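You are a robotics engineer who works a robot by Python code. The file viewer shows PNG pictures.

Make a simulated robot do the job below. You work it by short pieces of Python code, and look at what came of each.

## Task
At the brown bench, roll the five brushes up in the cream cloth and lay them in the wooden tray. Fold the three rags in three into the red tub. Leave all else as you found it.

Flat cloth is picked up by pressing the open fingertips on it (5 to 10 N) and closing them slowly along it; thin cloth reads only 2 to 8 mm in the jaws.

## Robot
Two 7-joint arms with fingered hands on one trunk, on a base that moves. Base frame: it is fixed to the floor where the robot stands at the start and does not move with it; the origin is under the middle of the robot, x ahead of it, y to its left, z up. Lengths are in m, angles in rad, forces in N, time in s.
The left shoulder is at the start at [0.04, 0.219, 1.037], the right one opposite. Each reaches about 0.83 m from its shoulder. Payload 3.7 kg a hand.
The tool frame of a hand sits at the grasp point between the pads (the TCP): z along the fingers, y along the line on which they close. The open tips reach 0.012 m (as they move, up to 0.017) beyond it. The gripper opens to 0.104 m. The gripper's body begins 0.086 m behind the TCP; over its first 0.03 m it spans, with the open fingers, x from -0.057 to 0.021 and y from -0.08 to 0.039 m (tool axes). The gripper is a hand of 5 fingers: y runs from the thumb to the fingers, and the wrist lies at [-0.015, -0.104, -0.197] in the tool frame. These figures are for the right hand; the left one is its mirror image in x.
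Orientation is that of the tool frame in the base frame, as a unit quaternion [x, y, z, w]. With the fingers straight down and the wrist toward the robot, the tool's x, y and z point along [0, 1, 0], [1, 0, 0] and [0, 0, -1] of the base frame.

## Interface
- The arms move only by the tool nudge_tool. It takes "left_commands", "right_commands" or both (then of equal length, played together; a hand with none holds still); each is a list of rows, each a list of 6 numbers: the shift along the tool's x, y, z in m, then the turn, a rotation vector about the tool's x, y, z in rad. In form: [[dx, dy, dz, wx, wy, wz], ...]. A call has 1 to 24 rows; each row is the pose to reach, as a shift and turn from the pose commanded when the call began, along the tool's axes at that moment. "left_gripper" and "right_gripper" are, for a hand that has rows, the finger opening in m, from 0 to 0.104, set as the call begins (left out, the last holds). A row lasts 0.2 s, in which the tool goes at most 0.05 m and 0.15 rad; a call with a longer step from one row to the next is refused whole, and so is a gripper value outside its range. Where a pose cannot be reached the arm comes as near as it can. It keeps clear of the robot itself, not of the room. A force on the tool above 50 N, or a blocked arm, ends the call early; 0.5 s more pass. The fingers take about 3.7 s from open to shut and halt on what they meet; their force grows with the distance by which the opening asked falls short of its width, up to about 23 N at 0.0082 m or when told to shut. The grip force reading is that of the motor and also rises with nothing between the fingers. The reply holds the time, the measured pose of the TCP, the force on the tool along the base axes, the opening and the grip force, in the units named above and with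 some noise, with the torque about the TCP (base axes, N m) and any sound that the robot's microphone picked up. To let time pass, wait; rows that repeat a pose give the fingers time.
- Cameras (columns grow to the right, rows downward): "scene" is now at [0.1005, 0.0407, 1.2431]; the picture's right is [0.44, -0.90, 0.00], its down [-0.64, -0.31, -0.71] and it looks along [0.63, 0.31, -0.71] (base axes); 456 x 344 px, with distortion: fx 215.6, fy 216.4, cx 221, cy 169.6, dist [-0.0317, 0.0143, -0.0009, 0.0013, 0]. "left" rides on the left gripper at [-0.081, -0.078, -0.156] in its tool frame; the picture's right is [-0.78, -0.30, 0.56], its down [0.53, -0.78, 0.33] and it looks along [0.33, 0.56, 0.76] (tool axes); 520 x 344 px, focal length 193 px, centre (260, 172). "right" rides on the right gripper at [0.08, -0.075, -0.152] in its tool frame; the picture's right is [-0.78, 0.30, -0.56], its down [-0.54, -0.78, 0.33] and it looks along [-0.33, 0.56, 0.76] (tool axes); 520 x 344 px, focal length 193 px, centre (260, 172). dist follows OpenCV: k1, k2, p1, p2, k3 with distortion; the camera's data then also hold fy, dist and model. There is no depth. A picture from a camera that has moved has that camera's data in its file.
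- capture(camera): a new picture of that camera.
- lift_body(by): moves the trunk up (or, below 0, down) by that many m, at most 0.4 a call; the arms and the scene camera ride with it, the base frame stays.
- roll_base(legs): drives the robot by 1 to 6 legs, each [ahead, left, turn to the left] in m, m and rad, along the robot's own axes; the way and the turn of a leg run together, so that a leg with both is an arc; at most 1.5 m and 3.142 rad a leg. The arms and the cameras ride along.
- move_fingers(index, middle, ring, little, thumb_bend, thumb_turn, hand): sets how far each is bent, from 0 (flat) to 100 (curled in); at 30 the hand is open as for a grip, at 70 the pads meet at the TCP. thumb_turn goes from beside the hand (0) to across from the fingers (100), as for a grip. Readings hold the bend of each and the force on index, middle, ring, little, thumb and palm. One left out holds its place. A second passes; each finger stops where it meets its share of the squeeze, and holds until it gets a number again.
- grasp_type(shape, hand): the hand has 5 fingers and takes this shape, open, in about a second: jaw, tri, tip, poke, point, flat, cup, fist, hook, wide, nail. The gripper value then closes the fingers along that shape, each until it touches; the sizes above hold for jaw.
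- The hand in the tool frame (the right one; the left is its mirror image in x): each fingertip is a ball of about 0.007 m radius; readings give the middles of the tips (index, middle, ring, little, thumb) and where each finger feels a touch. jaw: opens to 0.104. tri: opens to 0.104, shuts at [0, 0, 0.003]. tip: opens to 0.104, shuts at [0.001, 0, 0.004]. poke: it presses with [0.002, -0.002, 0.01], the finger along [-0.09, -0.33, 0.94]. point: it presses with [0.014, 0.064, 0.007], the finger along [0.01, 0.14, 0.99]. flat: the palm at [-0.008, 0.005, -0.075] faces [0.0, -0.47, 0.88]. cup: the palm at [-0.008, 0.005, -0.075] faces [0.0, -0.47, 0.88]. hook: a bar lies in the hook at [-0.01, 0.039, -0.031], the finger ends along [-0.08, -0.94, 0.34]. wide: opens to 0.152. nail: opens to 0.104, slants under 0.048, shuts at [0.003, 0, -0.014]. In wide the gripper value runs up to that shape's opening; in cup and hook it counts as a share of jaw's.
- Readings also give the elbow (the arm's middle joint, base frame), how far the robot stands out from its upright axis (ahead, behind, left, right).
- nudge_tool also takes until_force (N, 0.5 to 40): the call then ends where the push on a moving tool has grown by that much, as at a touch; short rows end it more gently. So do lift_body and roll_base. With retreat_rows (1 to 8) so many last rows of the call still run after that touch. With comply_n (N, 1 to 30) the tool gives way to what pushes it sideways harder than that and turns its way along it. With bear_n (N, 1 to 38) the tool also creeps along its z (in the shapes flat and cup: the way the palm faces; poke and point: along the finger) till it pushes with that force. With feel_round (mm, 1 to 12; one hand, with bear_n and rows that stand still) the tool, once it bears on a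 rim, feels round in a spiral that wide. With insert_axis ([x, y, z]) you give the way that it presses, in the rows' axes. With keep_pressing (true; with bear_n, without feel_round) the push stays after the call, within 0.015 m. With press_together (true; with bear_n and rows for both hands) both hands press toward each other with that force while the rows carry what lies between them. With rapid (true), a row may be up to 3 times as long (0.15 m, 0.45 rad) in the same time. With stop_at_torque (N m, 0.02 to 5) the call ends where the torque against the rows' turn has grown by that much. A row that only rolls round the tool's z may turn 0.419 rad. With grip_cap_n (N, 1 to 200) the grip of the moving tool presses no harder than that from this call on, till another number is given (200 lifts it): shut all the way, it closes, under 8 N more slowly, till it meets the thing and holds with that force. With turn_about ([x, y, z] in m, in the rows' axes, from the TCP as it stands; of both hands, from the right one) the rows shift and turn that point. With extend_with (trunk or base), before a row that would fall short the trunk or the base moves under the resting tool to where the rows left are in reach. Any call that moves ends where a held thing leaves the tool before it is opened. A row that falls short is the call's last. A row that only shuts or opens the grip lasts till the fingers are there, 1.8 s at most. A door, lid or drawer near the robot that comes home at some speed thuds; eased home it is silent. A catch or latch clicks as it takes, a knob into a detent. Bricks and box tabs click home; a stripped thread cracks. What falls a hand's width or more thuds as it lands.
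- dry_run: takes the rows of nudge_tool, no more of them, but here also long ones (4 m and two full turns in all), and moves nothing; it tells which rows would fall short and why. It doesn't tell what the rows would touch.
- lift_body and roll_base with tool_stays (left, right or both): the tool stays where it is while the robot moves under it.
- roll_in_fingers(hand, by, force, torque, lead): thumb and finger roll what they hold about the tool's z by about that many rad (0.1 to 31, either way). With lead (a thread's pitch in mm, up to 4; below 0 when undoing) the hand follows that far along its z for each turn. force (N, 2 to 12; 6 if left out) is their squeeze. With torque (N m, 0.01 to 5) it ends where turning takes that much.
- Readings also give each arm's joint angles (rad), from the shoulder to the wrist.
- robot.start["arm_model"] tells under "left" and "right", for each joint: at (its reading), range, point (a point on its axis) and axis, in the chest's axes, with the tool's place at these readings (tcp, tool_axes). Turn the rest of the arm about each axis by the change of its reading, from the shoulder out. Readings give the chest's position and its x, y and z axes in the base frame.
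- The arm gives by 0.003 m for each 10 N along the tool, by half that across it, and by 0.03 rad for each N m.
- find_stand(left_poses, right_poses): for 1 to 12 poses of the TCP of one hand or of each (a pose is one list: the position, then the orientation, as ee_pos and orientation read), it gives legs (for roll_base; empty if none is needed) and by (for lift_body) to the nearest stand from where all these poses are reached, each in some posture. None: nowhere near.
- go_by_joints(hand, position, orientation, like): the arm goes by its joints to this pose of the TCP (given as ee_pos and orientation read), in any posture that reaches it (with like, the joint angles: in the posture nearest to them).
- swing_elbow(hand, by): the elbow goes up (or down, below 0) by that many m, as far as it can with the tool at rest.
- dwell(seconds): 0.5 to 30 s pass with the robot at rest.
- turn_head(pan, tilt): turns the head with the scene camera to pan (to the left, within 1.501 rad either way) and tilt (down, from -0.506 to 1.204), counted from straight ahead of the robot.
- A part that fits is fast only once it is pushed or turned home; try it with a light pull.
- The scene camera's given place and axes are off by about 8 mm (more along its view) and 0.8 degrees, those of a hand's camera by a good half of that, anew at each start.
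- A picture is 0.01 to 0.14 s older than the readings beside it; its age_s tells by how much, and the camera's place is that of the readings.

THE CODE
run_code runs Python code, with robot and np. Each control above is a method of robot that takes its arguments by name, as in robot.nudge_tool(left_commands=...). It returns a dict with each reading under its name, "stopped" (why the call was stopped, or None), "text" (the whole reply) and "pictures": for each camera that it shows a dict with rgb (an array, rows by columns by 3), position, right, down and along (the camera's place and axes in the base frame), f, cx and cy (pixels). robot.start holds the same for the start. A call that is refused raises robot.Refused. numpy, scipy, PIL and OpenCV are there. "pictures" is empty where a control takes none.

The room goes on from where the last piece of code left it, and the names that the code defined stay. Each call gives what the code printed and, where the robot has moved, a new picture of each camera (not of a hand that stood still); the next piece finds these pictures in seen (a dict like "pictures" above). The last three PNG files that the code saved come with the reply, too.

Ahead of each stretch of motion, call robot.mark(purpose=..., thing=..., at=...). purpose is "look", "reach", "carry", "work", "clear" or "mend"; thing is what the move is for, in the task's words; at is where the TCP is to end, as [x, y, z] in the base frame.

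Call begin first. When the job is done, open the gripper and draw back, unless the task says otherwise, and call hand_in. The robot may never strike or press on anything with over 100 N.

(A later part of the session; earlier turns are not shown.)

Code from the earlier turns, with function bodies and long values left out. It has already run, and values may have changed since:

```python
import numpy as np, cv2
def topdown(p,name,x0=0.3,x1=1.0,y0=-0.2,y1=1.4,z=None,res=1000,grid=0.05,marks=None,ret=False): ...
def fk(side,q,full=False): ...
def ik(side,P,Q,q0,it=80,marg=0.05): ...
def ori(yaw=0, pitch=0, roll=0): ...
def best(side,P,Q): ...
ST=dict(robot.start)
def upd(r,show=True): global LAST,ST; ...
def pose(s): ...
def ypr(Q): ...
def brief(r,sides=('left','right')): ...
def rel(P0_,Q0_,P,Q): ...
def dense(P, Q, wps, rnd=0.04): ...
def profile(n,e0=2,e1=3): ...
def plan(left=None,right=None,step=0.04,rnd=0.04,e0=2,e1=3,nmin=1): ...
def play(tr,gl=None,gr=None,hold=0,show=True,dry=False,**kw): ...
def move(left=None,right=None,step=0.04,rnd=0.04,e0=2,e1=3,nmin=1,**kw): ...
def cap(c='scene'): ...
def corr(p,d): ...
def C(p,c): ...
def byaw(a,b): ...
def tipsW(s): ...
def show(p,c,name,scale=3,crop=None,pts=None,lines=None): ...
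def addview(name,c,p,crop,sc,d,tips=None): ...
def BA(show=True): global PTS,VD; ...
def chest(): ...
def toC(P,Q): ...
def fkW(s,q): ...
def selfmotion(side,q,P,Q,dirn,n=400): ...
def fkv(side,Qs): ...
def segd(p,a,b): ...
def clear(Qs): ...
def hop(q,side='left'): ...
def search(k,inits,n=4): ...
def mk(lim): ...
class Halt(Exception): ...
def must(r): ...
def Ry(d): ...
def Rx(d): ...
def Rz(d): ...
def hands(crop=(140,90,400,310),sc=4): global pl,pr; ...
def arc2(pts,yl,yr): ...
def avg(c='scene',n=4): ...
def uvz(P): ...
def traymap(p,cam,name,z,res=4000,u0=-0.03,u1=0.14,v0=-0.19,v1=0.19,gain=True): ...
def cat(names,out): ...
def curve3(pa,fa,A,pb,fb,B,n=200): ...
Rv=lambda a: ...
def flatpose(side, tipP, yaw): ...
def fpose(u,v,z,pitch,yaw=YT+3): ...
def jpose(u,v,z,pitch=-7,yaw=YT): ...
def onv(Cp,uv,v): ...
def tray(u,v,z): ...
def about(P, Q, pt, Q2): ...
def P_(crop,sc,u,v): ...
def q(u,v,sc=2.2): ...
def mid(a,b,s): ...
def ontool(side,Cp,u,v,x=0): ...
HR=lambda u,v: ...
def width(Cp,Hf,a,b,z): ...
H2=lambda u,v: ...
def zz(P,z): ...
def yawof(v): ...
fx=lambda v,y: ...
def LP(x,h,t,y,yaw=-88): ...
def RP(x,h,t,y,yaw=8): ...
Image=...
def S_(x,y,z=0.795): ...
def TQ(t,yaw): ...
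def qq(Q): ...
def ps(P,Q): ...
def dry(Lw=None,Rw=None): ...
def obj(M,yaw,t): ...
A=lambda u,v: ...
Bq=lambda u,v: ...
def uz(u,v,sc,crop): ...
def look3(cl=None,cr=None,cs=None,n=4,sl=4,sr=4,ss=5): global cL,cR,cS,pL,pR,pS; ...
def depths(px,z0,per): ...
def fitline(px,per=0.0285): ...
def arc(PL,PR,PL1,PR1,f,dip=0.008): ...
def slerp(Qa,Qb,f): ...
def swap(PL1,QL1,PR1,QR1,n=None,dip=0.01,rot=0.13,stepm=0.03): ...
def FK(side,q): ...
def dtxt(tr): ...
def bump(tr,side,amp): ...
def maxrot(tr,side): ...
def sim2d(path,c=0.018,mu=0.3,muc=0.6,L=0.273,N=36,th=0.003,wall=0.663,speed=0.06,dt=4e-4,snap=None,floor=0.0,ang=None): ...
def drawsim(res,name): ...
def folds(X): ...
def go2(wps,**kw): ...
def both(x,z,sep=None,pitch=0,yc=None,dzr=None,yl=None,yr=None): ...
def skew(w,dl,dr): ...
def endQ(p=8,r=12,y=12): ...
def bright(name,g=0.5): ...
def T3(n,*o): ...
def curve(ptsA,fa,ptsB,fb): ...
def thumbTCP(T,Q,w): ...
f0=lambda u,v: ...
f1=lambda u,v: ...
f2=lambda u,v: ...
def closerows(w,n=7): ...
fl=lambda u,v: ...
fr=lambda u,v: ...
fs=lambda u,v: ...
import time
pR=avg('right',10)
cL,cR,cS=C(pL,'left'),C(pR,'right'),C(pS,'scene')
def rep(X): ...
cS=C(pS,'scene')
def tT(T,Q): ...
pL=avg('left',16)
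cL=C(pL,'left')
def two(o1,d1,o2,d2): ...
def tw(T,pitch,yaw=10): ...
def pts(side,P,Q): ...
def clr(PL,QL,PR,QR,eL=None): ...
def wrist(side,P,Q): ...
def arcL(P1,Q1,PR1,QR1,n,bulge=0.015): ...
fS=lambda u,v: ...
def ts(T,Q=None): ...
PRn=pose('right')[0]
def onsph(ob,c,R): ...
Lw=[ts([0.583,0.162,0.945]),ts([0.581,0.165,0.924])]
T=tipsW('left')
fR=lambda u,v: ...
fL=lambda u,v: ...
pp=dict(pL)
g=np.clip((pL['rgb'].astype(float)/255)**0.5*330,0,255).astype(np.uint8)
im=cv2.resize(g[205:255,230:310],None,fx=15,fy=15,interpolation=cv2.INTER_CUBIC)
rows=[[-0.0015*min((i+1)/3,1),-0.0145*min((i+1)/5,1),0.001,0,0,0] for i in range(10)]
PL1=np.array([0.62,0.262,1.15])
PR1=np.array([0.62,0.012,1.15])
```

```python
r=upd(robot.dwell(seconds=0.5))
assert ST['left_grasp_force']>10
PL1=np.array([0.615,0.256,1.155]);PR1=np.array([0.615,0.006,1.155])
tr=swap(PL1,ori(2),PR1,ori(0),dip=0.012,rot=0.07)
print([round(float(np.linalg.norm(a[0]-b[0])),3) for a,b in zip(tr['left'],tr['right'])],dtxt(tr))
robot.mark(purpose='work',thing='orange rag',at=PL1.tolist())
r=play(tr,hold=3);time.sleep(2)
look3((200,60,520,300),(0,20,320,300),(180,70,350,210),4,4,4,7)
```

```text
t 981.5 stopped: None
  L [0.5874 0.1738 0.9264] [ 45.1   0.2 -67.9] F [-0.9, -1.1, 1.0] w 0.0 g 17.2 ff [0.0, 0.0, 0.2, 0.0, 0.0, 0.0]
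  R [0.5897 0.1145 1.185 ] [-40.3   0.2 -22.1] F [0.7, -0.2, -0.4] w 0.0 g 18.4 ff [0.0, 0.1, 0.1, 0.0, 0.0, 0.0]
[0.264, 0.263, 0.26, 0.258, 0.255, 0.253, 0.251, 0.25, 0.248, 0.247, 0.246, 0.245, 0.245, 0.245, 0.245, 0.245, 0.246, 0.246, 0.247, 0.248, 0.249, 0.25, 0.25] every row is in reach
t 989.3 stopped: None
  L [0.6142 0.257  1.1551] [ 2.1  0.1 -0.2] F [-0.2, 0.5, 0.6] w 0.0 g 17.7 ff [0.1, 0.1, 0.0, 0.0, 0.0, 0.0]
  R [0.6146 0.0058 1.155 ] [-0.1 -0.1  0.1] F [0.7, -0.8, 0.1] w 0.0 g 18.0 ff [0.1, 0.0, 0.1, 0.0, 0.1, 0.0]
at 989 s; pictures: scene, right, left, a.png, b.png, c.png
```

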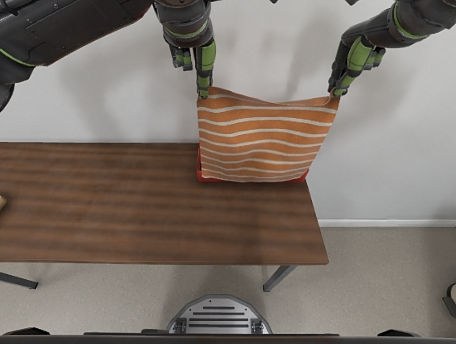

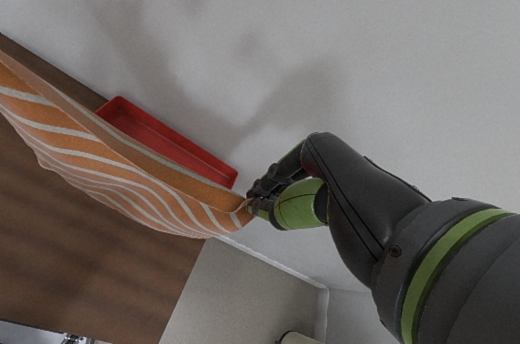

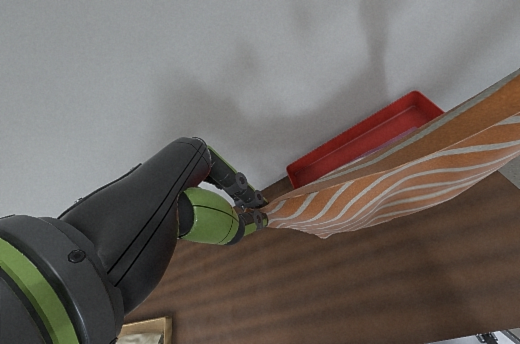

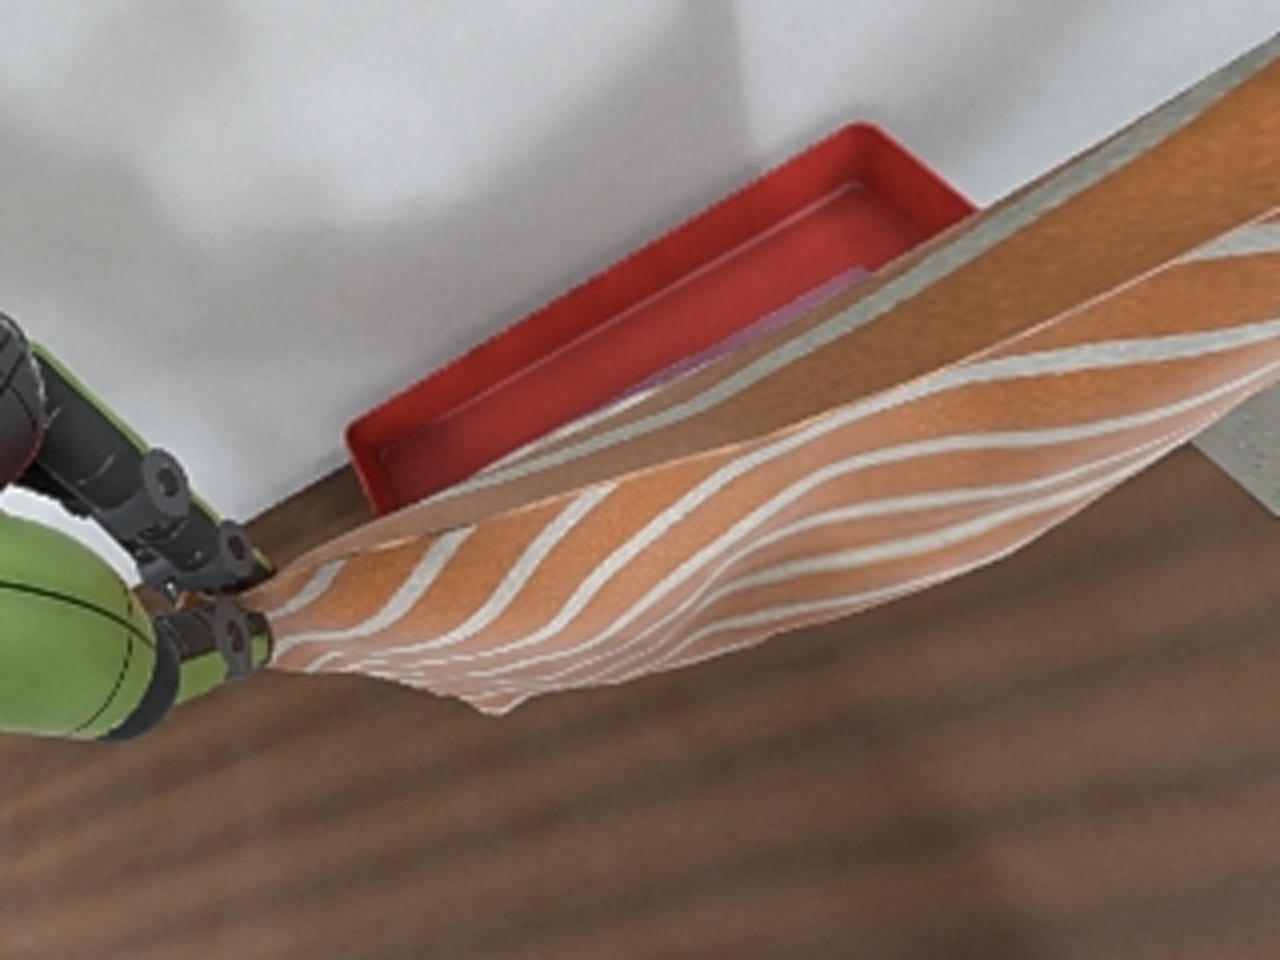

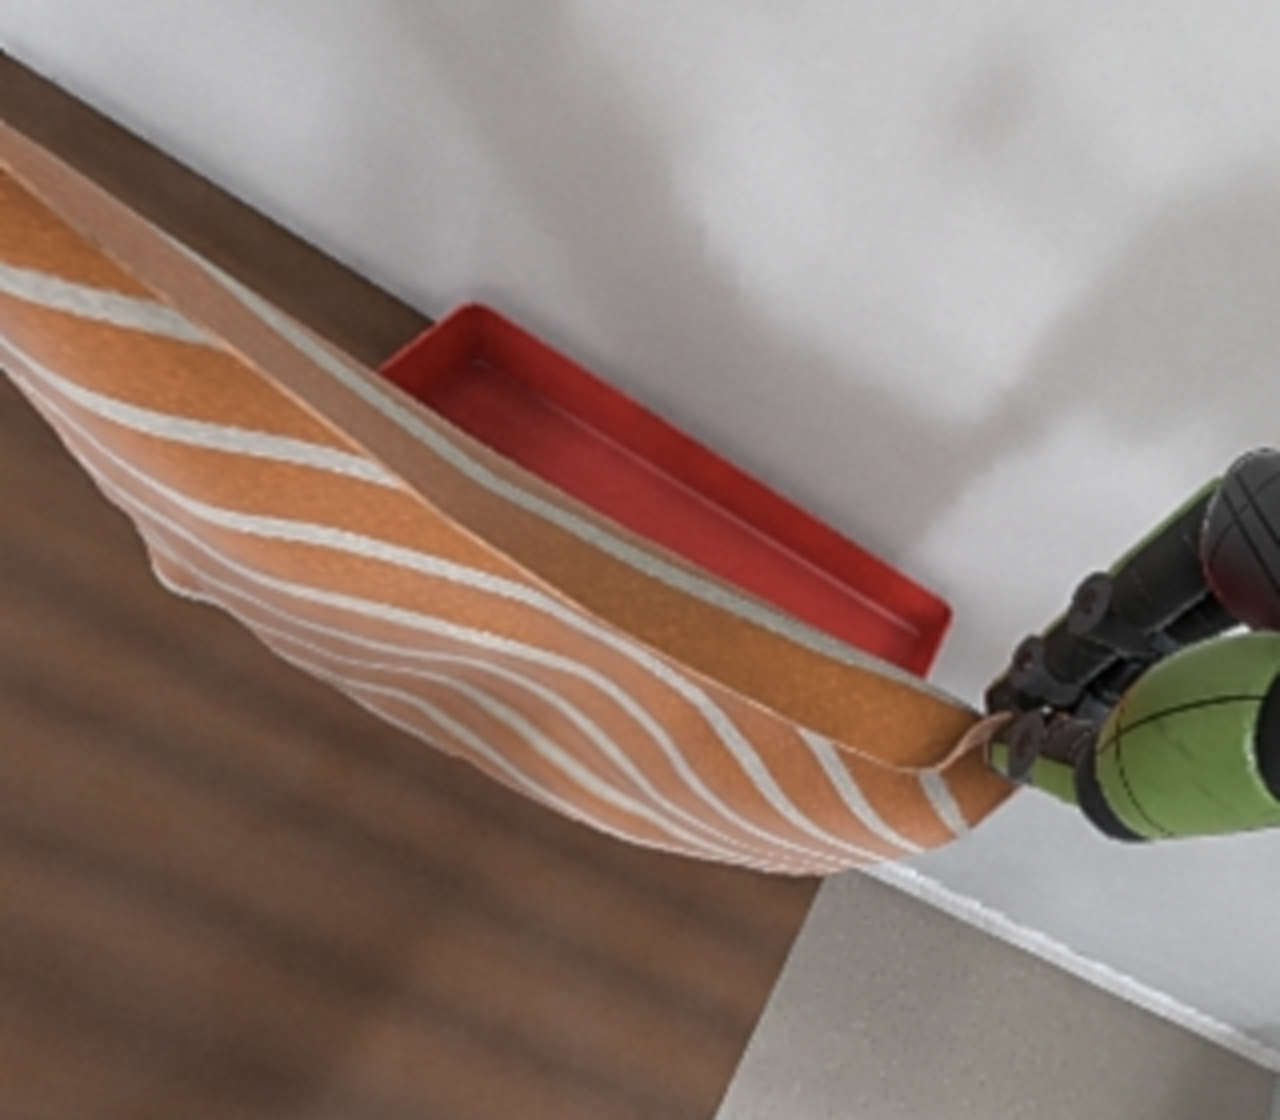

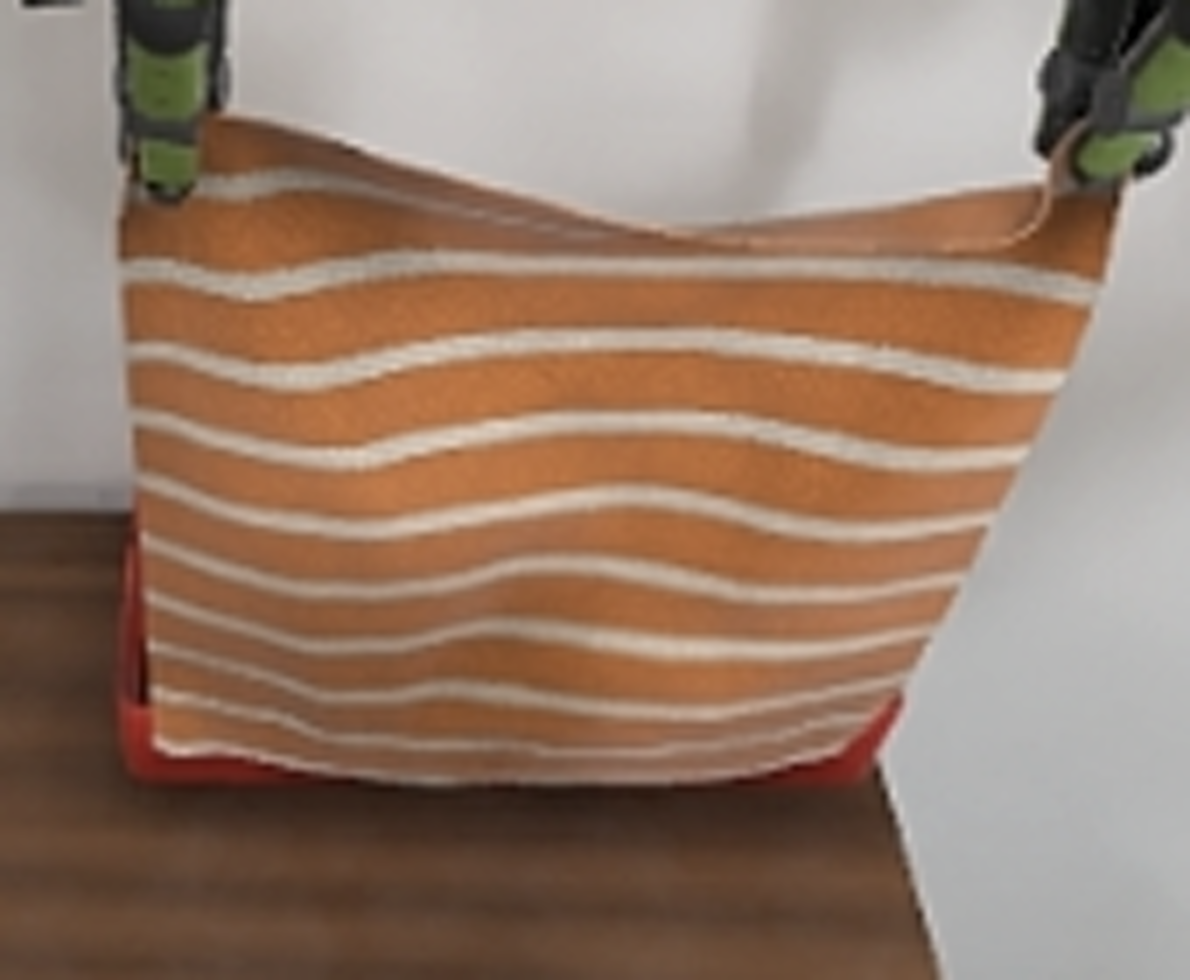

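```python
fS=lambda u,v:(cS,*uz(u,v,7,(180,70)))
fL=lambda u,v:(cL,*uz(u,v,4,(200,60)))
fR=lambda u,v:(cR,*uz(u,v,4,(0,20)))
T3('BL',fS(158,748),fL(497,713),fR(172,592))
print('right ends');
for a,b in zip([(1093,296),(1063,382),(1030,455)],[(965,830),(920,852),(885,862)]):T3('',fS(*a),fR(*b))
print('left ends')
for a,b in zip([(122,270),(128,350),(133,417)],[(270,665),(312,670),(345,672)]):T3('',fS(*a),fL(*b))
print('top hem');curve([(260,117),(350,143),(450,178),(550,208),(650,237),(750,250),(850,250),(950,250),(1020,238)],fS,[(0,160),(100,250),(230,352),(410,487),(520,568),(650,650),(800,730),(900,768),(945,765),(985,725)],fR)
print('bottom');curve([(250,762),(350,779),(450,785),(550,785),(650,783),(750,776),(820,757)],fS,[(172,592),(230,618),(300,668),(380,715),(470,758),(560,810),(650,850),(740,872),(800,878)],fR)
print('s8 line');curve([(250,290),(450,263),(650,267),(850,267)],fS,[(270,650),(330,640),(380,620),(420,580),(470,525)],fL)
```

```text
BL [0.6142 0.277  0.8662] [0.0055, 0.0039, 0.0092]
right ends
 [ 0.5963 -0.0001  1.1147] [0.001, 0.001]
 [ 0.5928 -0.0014  1.0866] [0.0005, 0.0005]
 [ 0.5924 -0.0024  1.058 ] [0.0003, 0.0003]
left ends
 [0.6109 0.2745 1.1097] [0.001, 0.001]
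 [0.6139 0.276  1.0789] [0.0004, 0.0004]
 [0.6175 0.2774 1.0491] [0.0001, 0.0001]
top hem
   (260, 117) [0.6132 0.2292 1.1488] 0.0093 0.0
   (350, 143) [0.6028 0.2114 1.1564] 0.0001 0.06
   (450, 178) [0.599  0.1848 1.1486] 0.0001 1.72
   (550, 208) [0.5968 0.1575 1.1411] 0.0002 2.71
   (650, 237) [0.5948 0.1298 1.1337] 0.0001 3.79
   (750, 250) [0.5934 0.1023 1.1308] 0.0002 4.76
   (850, 250) [0.5926 0.0757 1.1318] 0.0 5.51
   (950, 250) [0.5942 0.0479 1.131 ] 0.0001 6.32
   (1020, 238) [0.5969 0.0286 1.1331] 0.0 7.13
bottom
   (250, 762) [0.6062 0.2424 0.874 ] 0.0001 1.1
   (350, 779) [0.5994 0.2017 0.8721] 0.0001 2.35
   (450, 785) [0.5967 0.1611 0.8721] 0.0001 3.45
   (550, 785) [0.594  0.1213 0.8764] 0.0002 4.39
   (650, 783) [0.5907 0.0822 0.8825] 0.0002 5.27
   (750, 776) [0.5913 0.0433 0.8868] 0.0 6.15
   (820, 757) [0.5951 0.0168 0.8946] 0.0 6.8
s8 line
   (250, 290) [0.6094 0.2385 1.1048] 0.0 1.99
   (450, 263) [0.6111 0.1912 1.119 ] 0.0109 4.0
   (650, 267) [0.5784 0.1648 1.1596] 0.0339 4.0
   (850, 267) [0.5435 0.1461 1.2033] 0.0514 3.99
at 989 s; pictures: none, as the robot has not moved
```

```python
YC=0.127;SEP=0.261;DZR=-0.005;YL=2;YR=0
wps=[both(0.67,1.155,sep=0.256,pitch=4),both(0.76,1.135,pitch=18),both(0.795,1.084,pitch=30)]
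tr=plan([w[0] for w in wps],[w[1] for w in wps],0.016,rnd=0.04);print(len(tr['left']),dtxt(tr))
robot.mark(purpose='carry',thing='orange rag',at=wps[-1][0][0].tolist())
r=play(tr,hold=3);time.sleep(2)
look3((200,60,520,344),(0,20,320,344),(185,65,325,190),4,4,4,8)
```

```text
15 every row is in reach
t 993.1 stopped: None
  L [0.795  0.2571 1.0836] [ 1.5 29.9 -0.8] F [-0.1, -0.9, 0.7] w 0.0 g 17.8 ff [0.0, 0.0, 0.0, 0.0, 0.0, 0.0]
  R [ 0.7952 -0.0033  1.0791] [ 0.3 30.3  0.2] F [1.0, -0.4, 0.3] w 0.0 g 18.0 ff [0.0, 0.1, 0.0, 0.0, 0.0, 0.0]
at 994 s; pictures: scene, right, left, a.png, b.png, c.png
```

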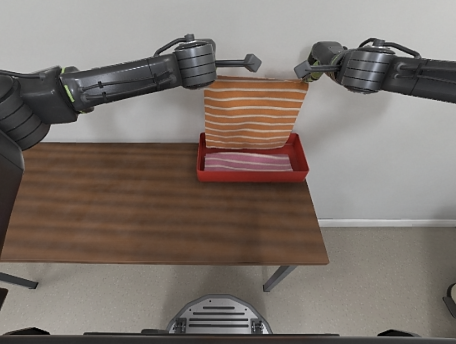

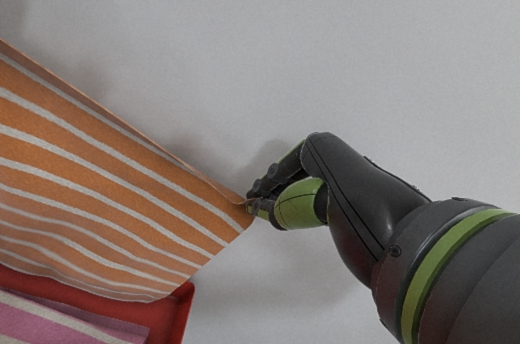

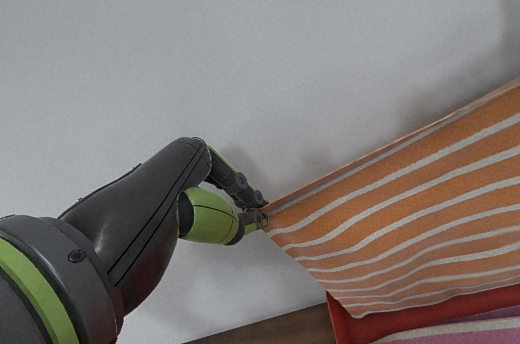

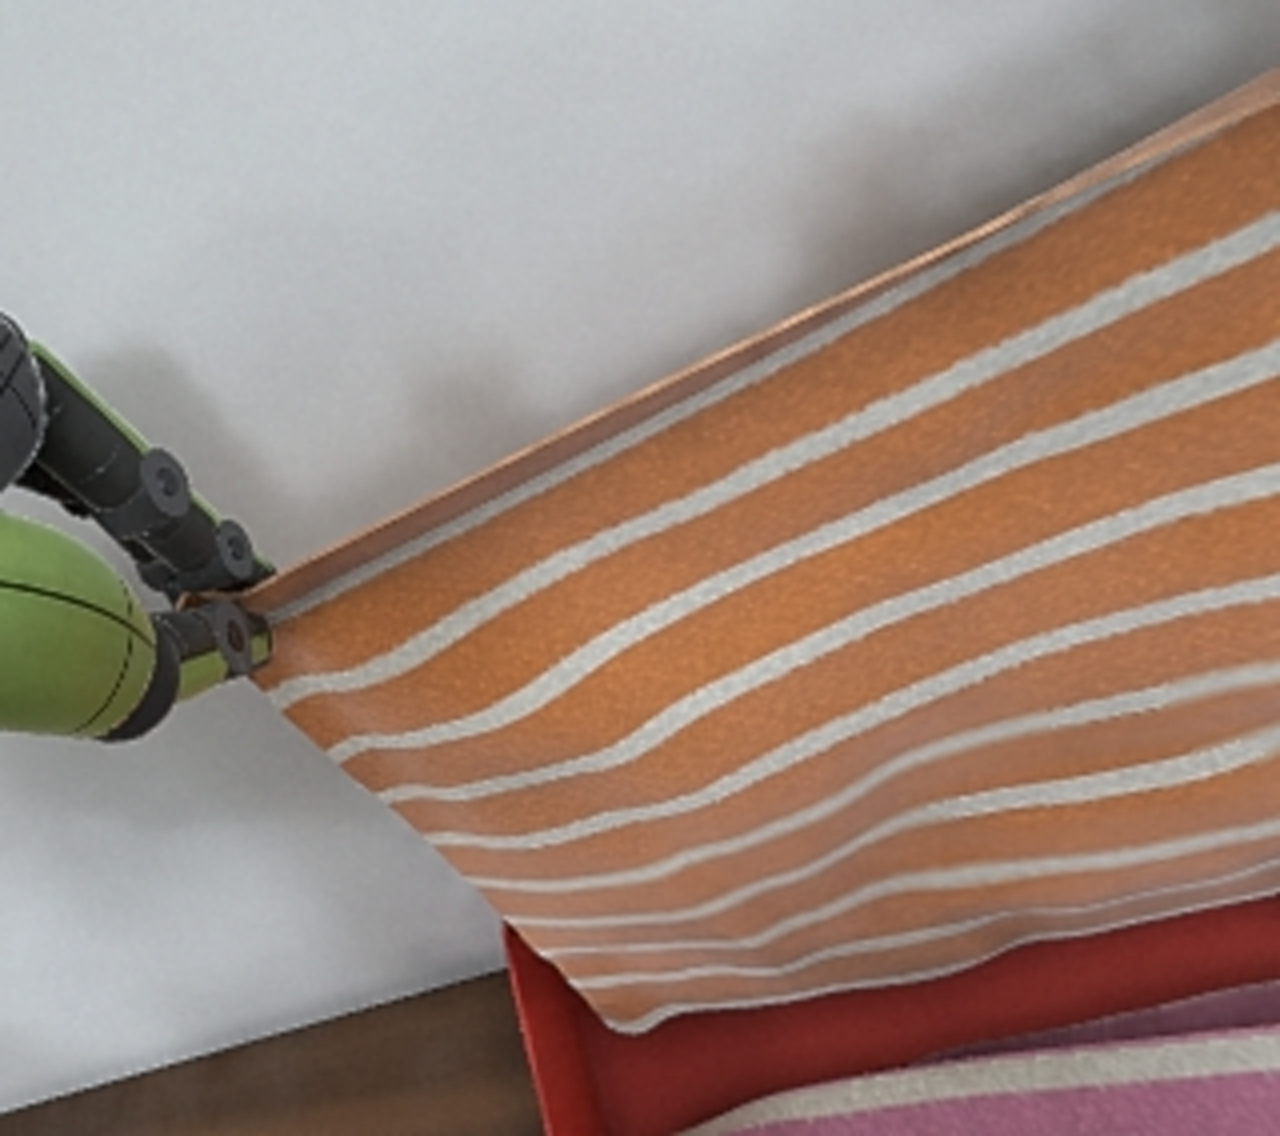

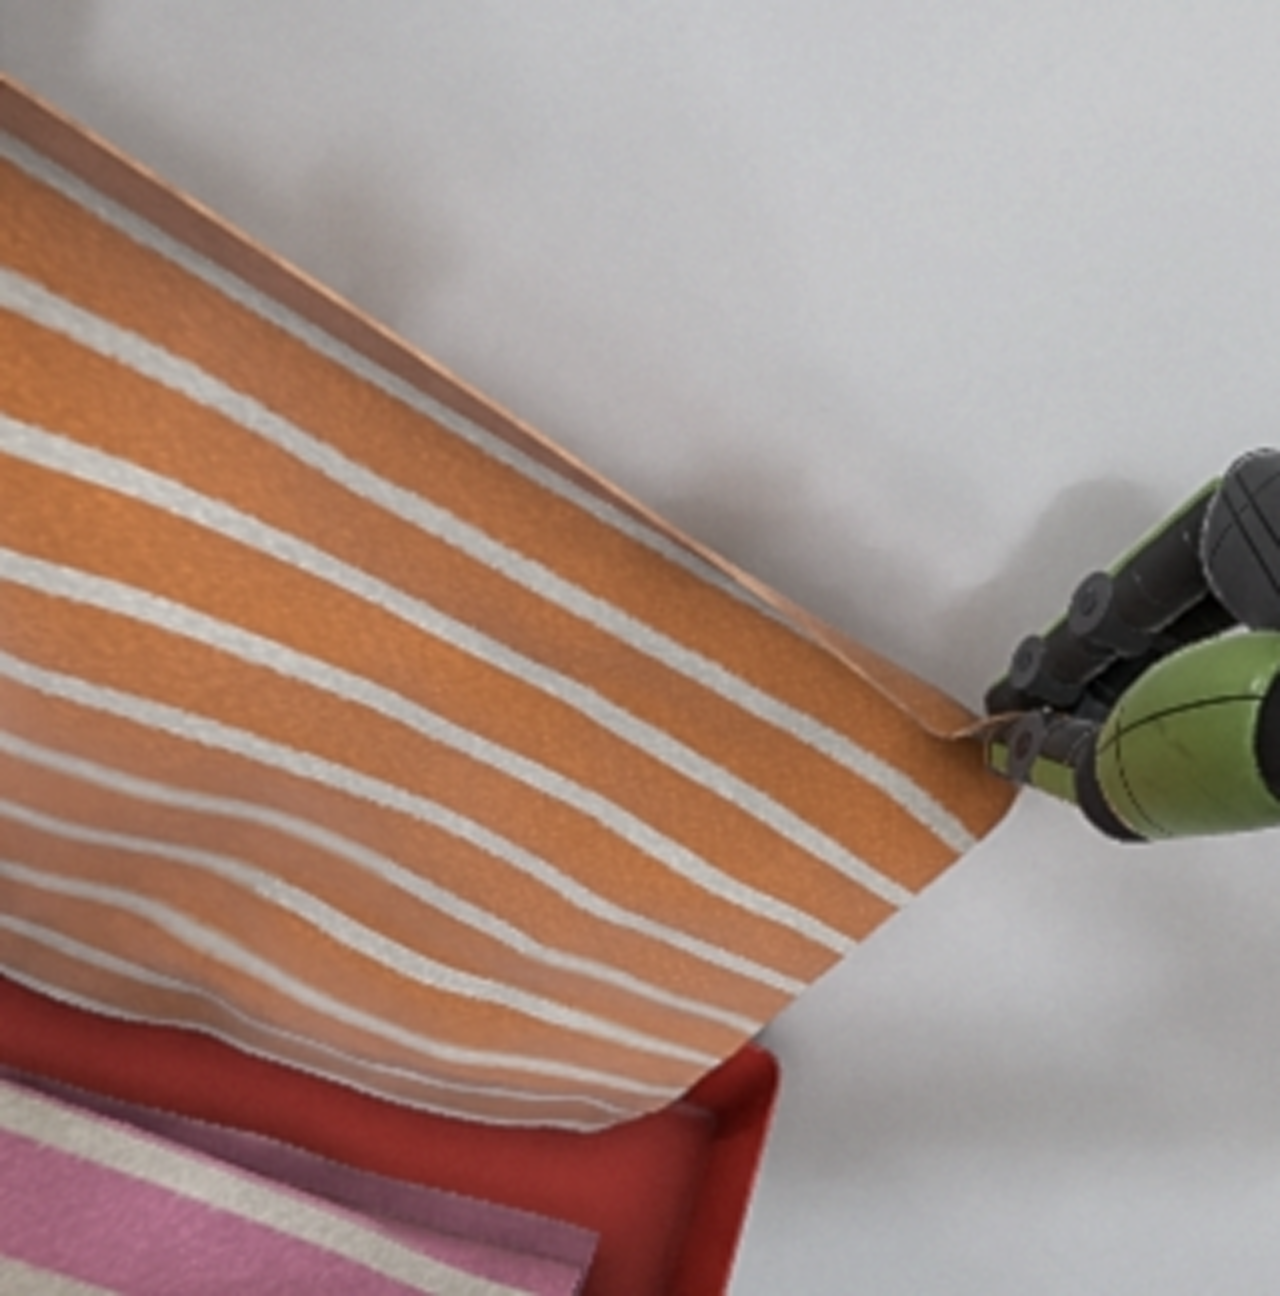

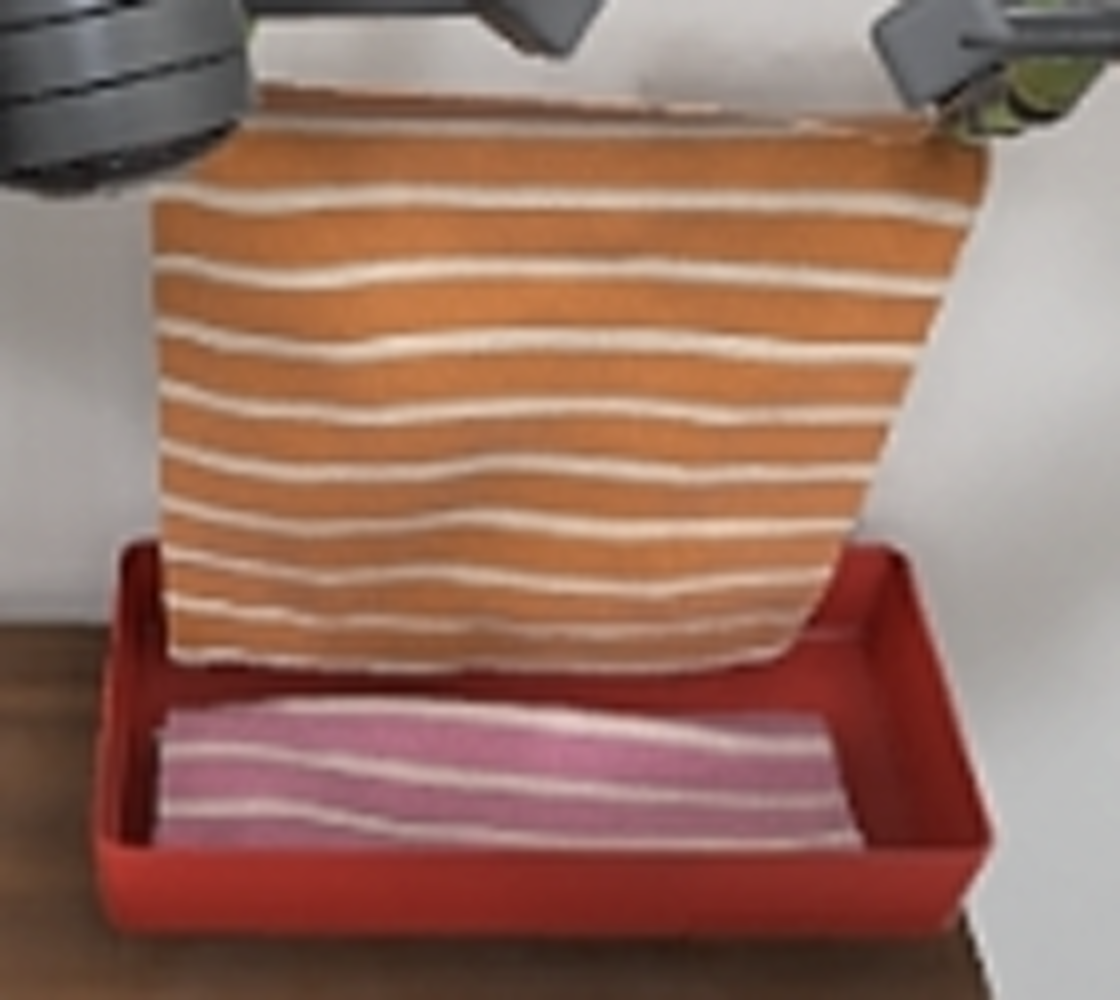

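```python
fS=lambda u,v:(cS,*uz(u,v,8,(185,65)))
fL=lambda u,v:(cL,*uz(u,v,4,(200,60)))
fR=lambda u,v:(cR,*uz(u,v,4,(0,20)))
Sb=[(180,660),(250,660),(330,667),(400,670),(470,666),(550,672),(630,673),(700,669),(780,655)]
print('L');curve(Sb[:7],fS,[(612,1028),(640,1032),(680,1015),(780,1003),(950,970),(1030,942),(1150,920),(1280,893)],fL)
print('R');curve(Sb[3:],fS,[(0,975),(100,1015),(200,1030),(300,1068),(400,1098),(500,1122),(590,1132),(650,1112)],fR)
print('left ends')
for a,b in zip([(157,263),(160,385),(163,500),(168,601)],[(332,757),(425,838),(510,922),(580,985)]):T3('',fS(*a),fL(*b))
print('right ends')
for a,b in zip([(943,288),(897,414),(855,524),(832,574)],[(912,897),(800,992),(722,1060),(685,1090)]):T3('',fS(*a),fR(*b))
```

```text
L
   (180, 660) [0.8095 0.2787 0.7894] 0.0 0.7
   (250, 660) [0.8087 0.2461 0.7905] 0.0002 2.29
   (330, 667) [0.806  0.2082 0.7888] 0.0003 3.21
   (400, 670) [0.8042 0.1758 0.7889] 0.0001 3.77
   (470, 666) [0.804  0.1434 0.7921] 0.0 4.75
   (550, 672) [0.8039 0.106  0.7884] 0.0002 5.92
   (630, 673) [0.8019 0.07   0.7899] 0.0012 7.0
R
   (400, 670) [0.8017 0.176  0.7915] 0.0001 0.66
   (470, 666) [0.8045 0.1434 0.7916] 0.0 1.87
   (550, 672) [0.8047 0.1057 0.7877] 0.0001 3.04
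   (630, 673) [0.8059 0.0679 0.786 ] 0.0001 4.14
   (700, 669) [0.8076 0.035  0.7871] 0.0002 5.06
   (780, 655) [ 0.8214 -0.0062  0.7824] 0.0 6.44
left ends
 [0.8081 0.2778 1.0039] [0.0013, 0.0013]
 [0.8141 0.2805 0.944 ] [0.0013, 0.0013]
 [0.8129 0.2819 0.8842] [0.0003, 0.0003]
 [0.8153 0.2832 0.8222] [0.0004, 0.0004]
right ends
 [ 0.8052 -0.0169  0.9961] [0.0005, 0.0005]
 [ 0.7984 -0.0112  0.943 ] [0.0011, 0.0011]
 [ 0.8064 -0.0131  0.8785] [0.0009, 0.0009]
 [ 0.8094 -0.0123  0.8465] [0.0005, 0.0005]
at 994 s; pictures: none, as the robot has not moved
```

```python
wps=[both(0.765,1.080,pitch=22),both(0.733,1.076,pitch=12)]
tr=plan([w[0] for w in wps],[w[1] for w in wps],0.007,rnd=0.012);print(len(tr['left']),dtxt(tr))
robot.mark(purpose='work',thing='orange rag',at=wps[-1][0][0].tolist())
r=play(tr,hold=1)
look3((280,150,520,330),(0,170,240,330),(195,110,315,185),4,5,5,10)
```

```text
17 every row is in reach
t 997.7 stopped: None
  L [0.7335 0.2574 1.076 ] [ 2.1 12.2 -0.4] F [-0.2, -0.4, 0.7] w 0.0 g 18.3 ff [0.1, 0.1, 0.0, 0.1, 0.1, 0.0]
  R [ 0.7333 -0.0035  1.0708] [-0.3 12.1 -0. ] F [1.0, -0.5, 0.1] w 0.0 g 18.2 ff [0.1, 0.0, 0.0, 0.0, 0.0, 0.1]
at 998 s; pictures: scene, right, left, a.png, b.png, c.png
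```

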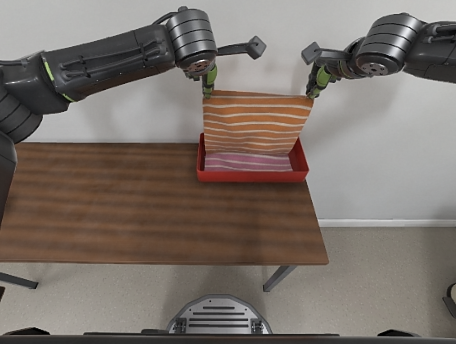

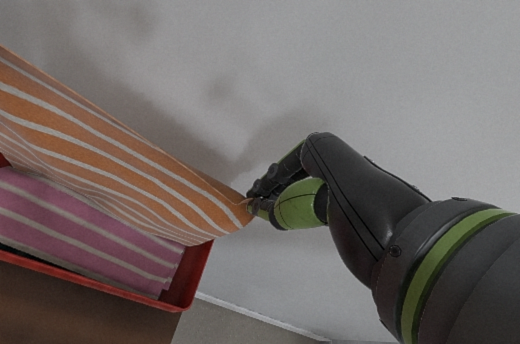

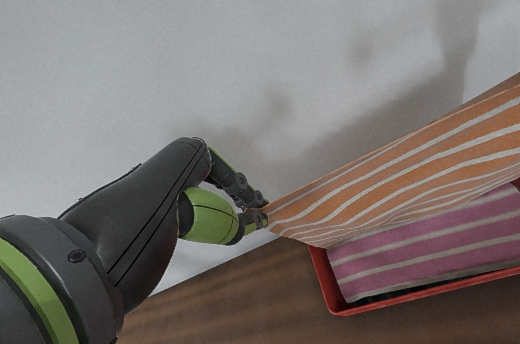

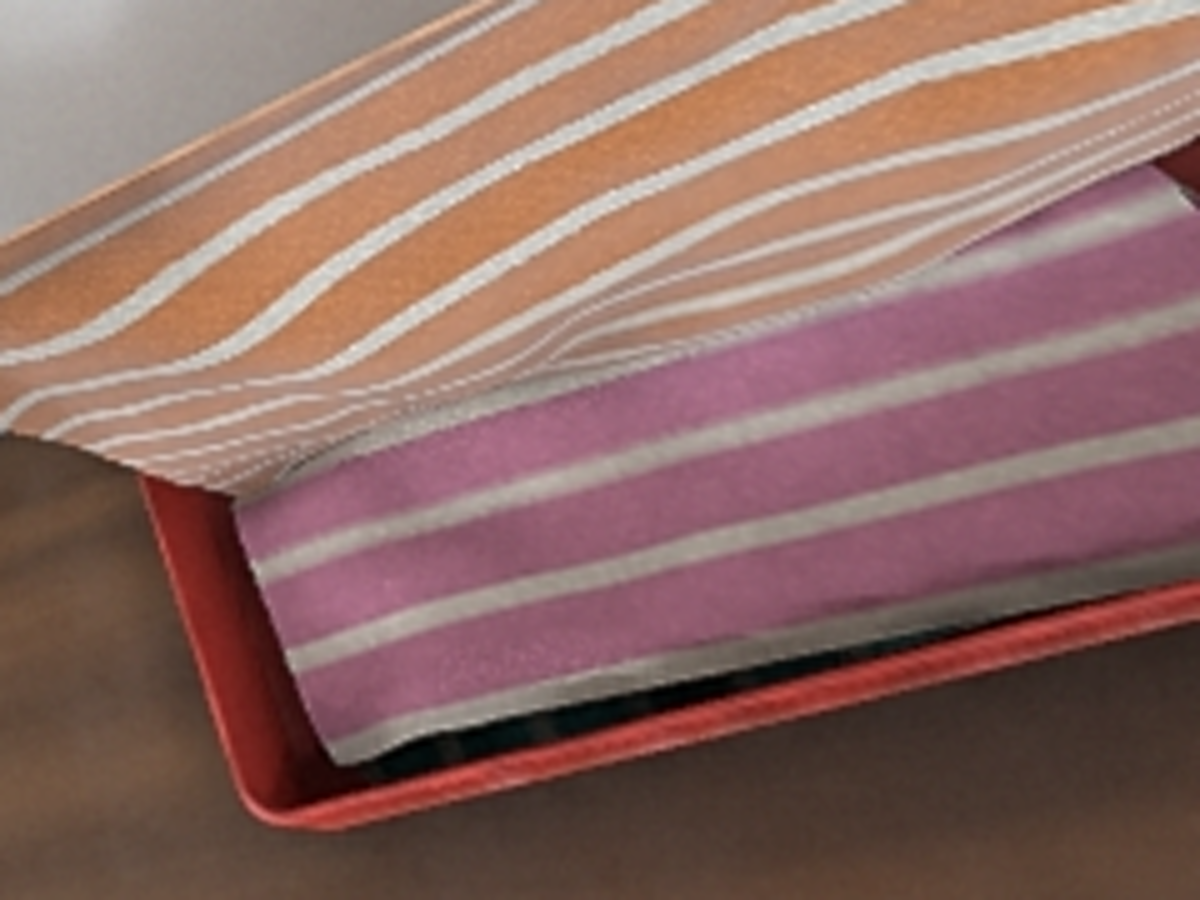

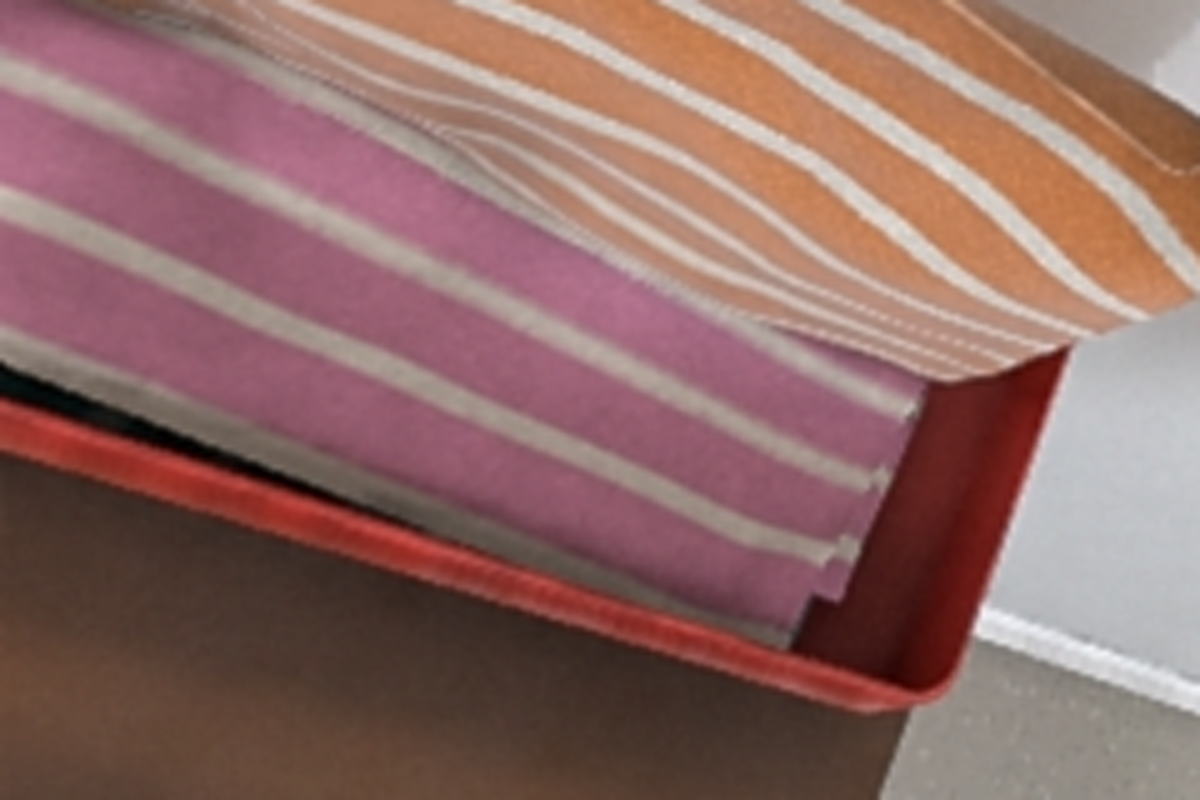

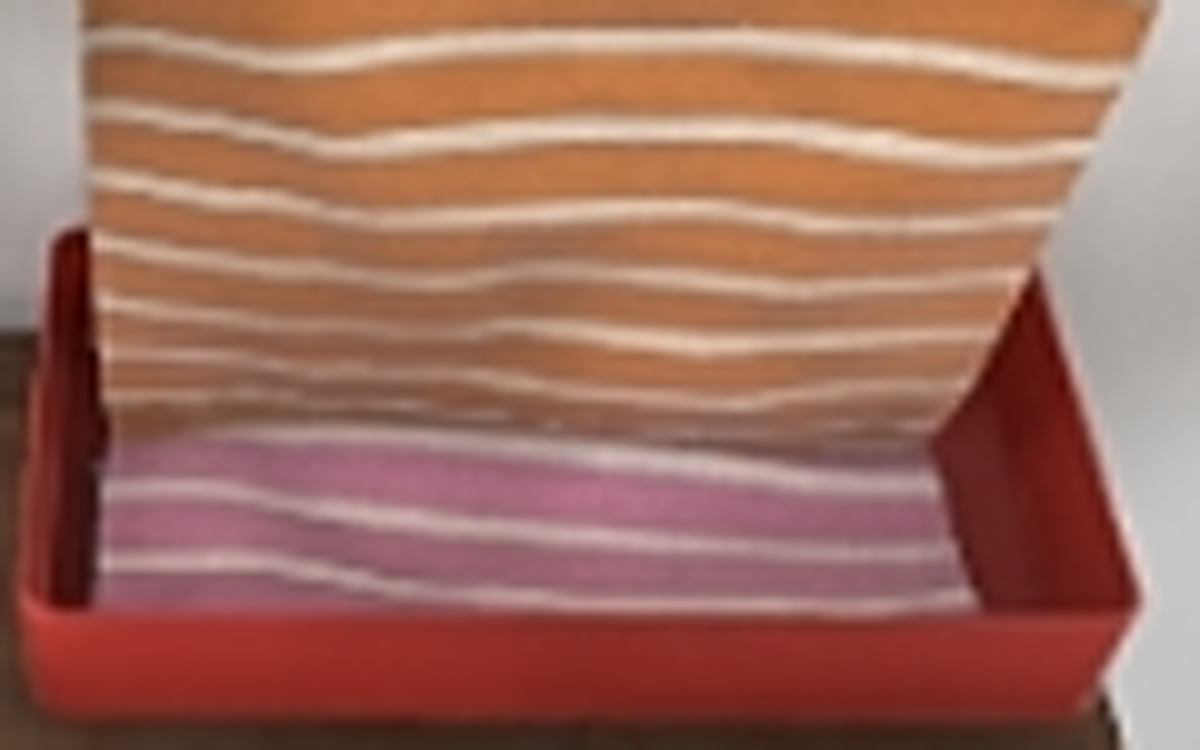

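```python
wps=[both(0.694,1.075,pitch=1),both(0.682,1.05,pitch=-6),both(0.690,1.012,pitch=-9)]
tr=plan([w[0] for w in wps],[w[1] for w in wps],0.008,rnd=0.012);print(len(tr['left']),maxrot(tr,'left'),dtxt(tr))
robot.mark(purpose='work',thing='orange rag',at=wps[-1][0][0].tolist())
r=play(tr,hold=2)
look3((250,40,520,260),(0,30,280,260),(195,110,315,185),4,5,5,10)
```

```text
20 0.023047501946187026 every row is in reach
t 1002.7 stopped: None
  L [0.69   0.2575 1.0124] [ 1.8 -9.2  0.4] F [-0.5, 0.3, 0.6] w 0.0 g 18.5 ff [0.0, 0.0, 0.0, 0.1, 0.0, 0.0]
  R [ 0.6898 -0.0037  1.0076] [-0.2 -9.2  0.1] F [0.3, 0.3, 0.0] w 0.0 g 18.6 ff [0.0, 0.1, 0.0, 0.1, 0.0, 0.1]
at 1003 s; pictures: scene, right, left, a.png, b.png, c.png
```

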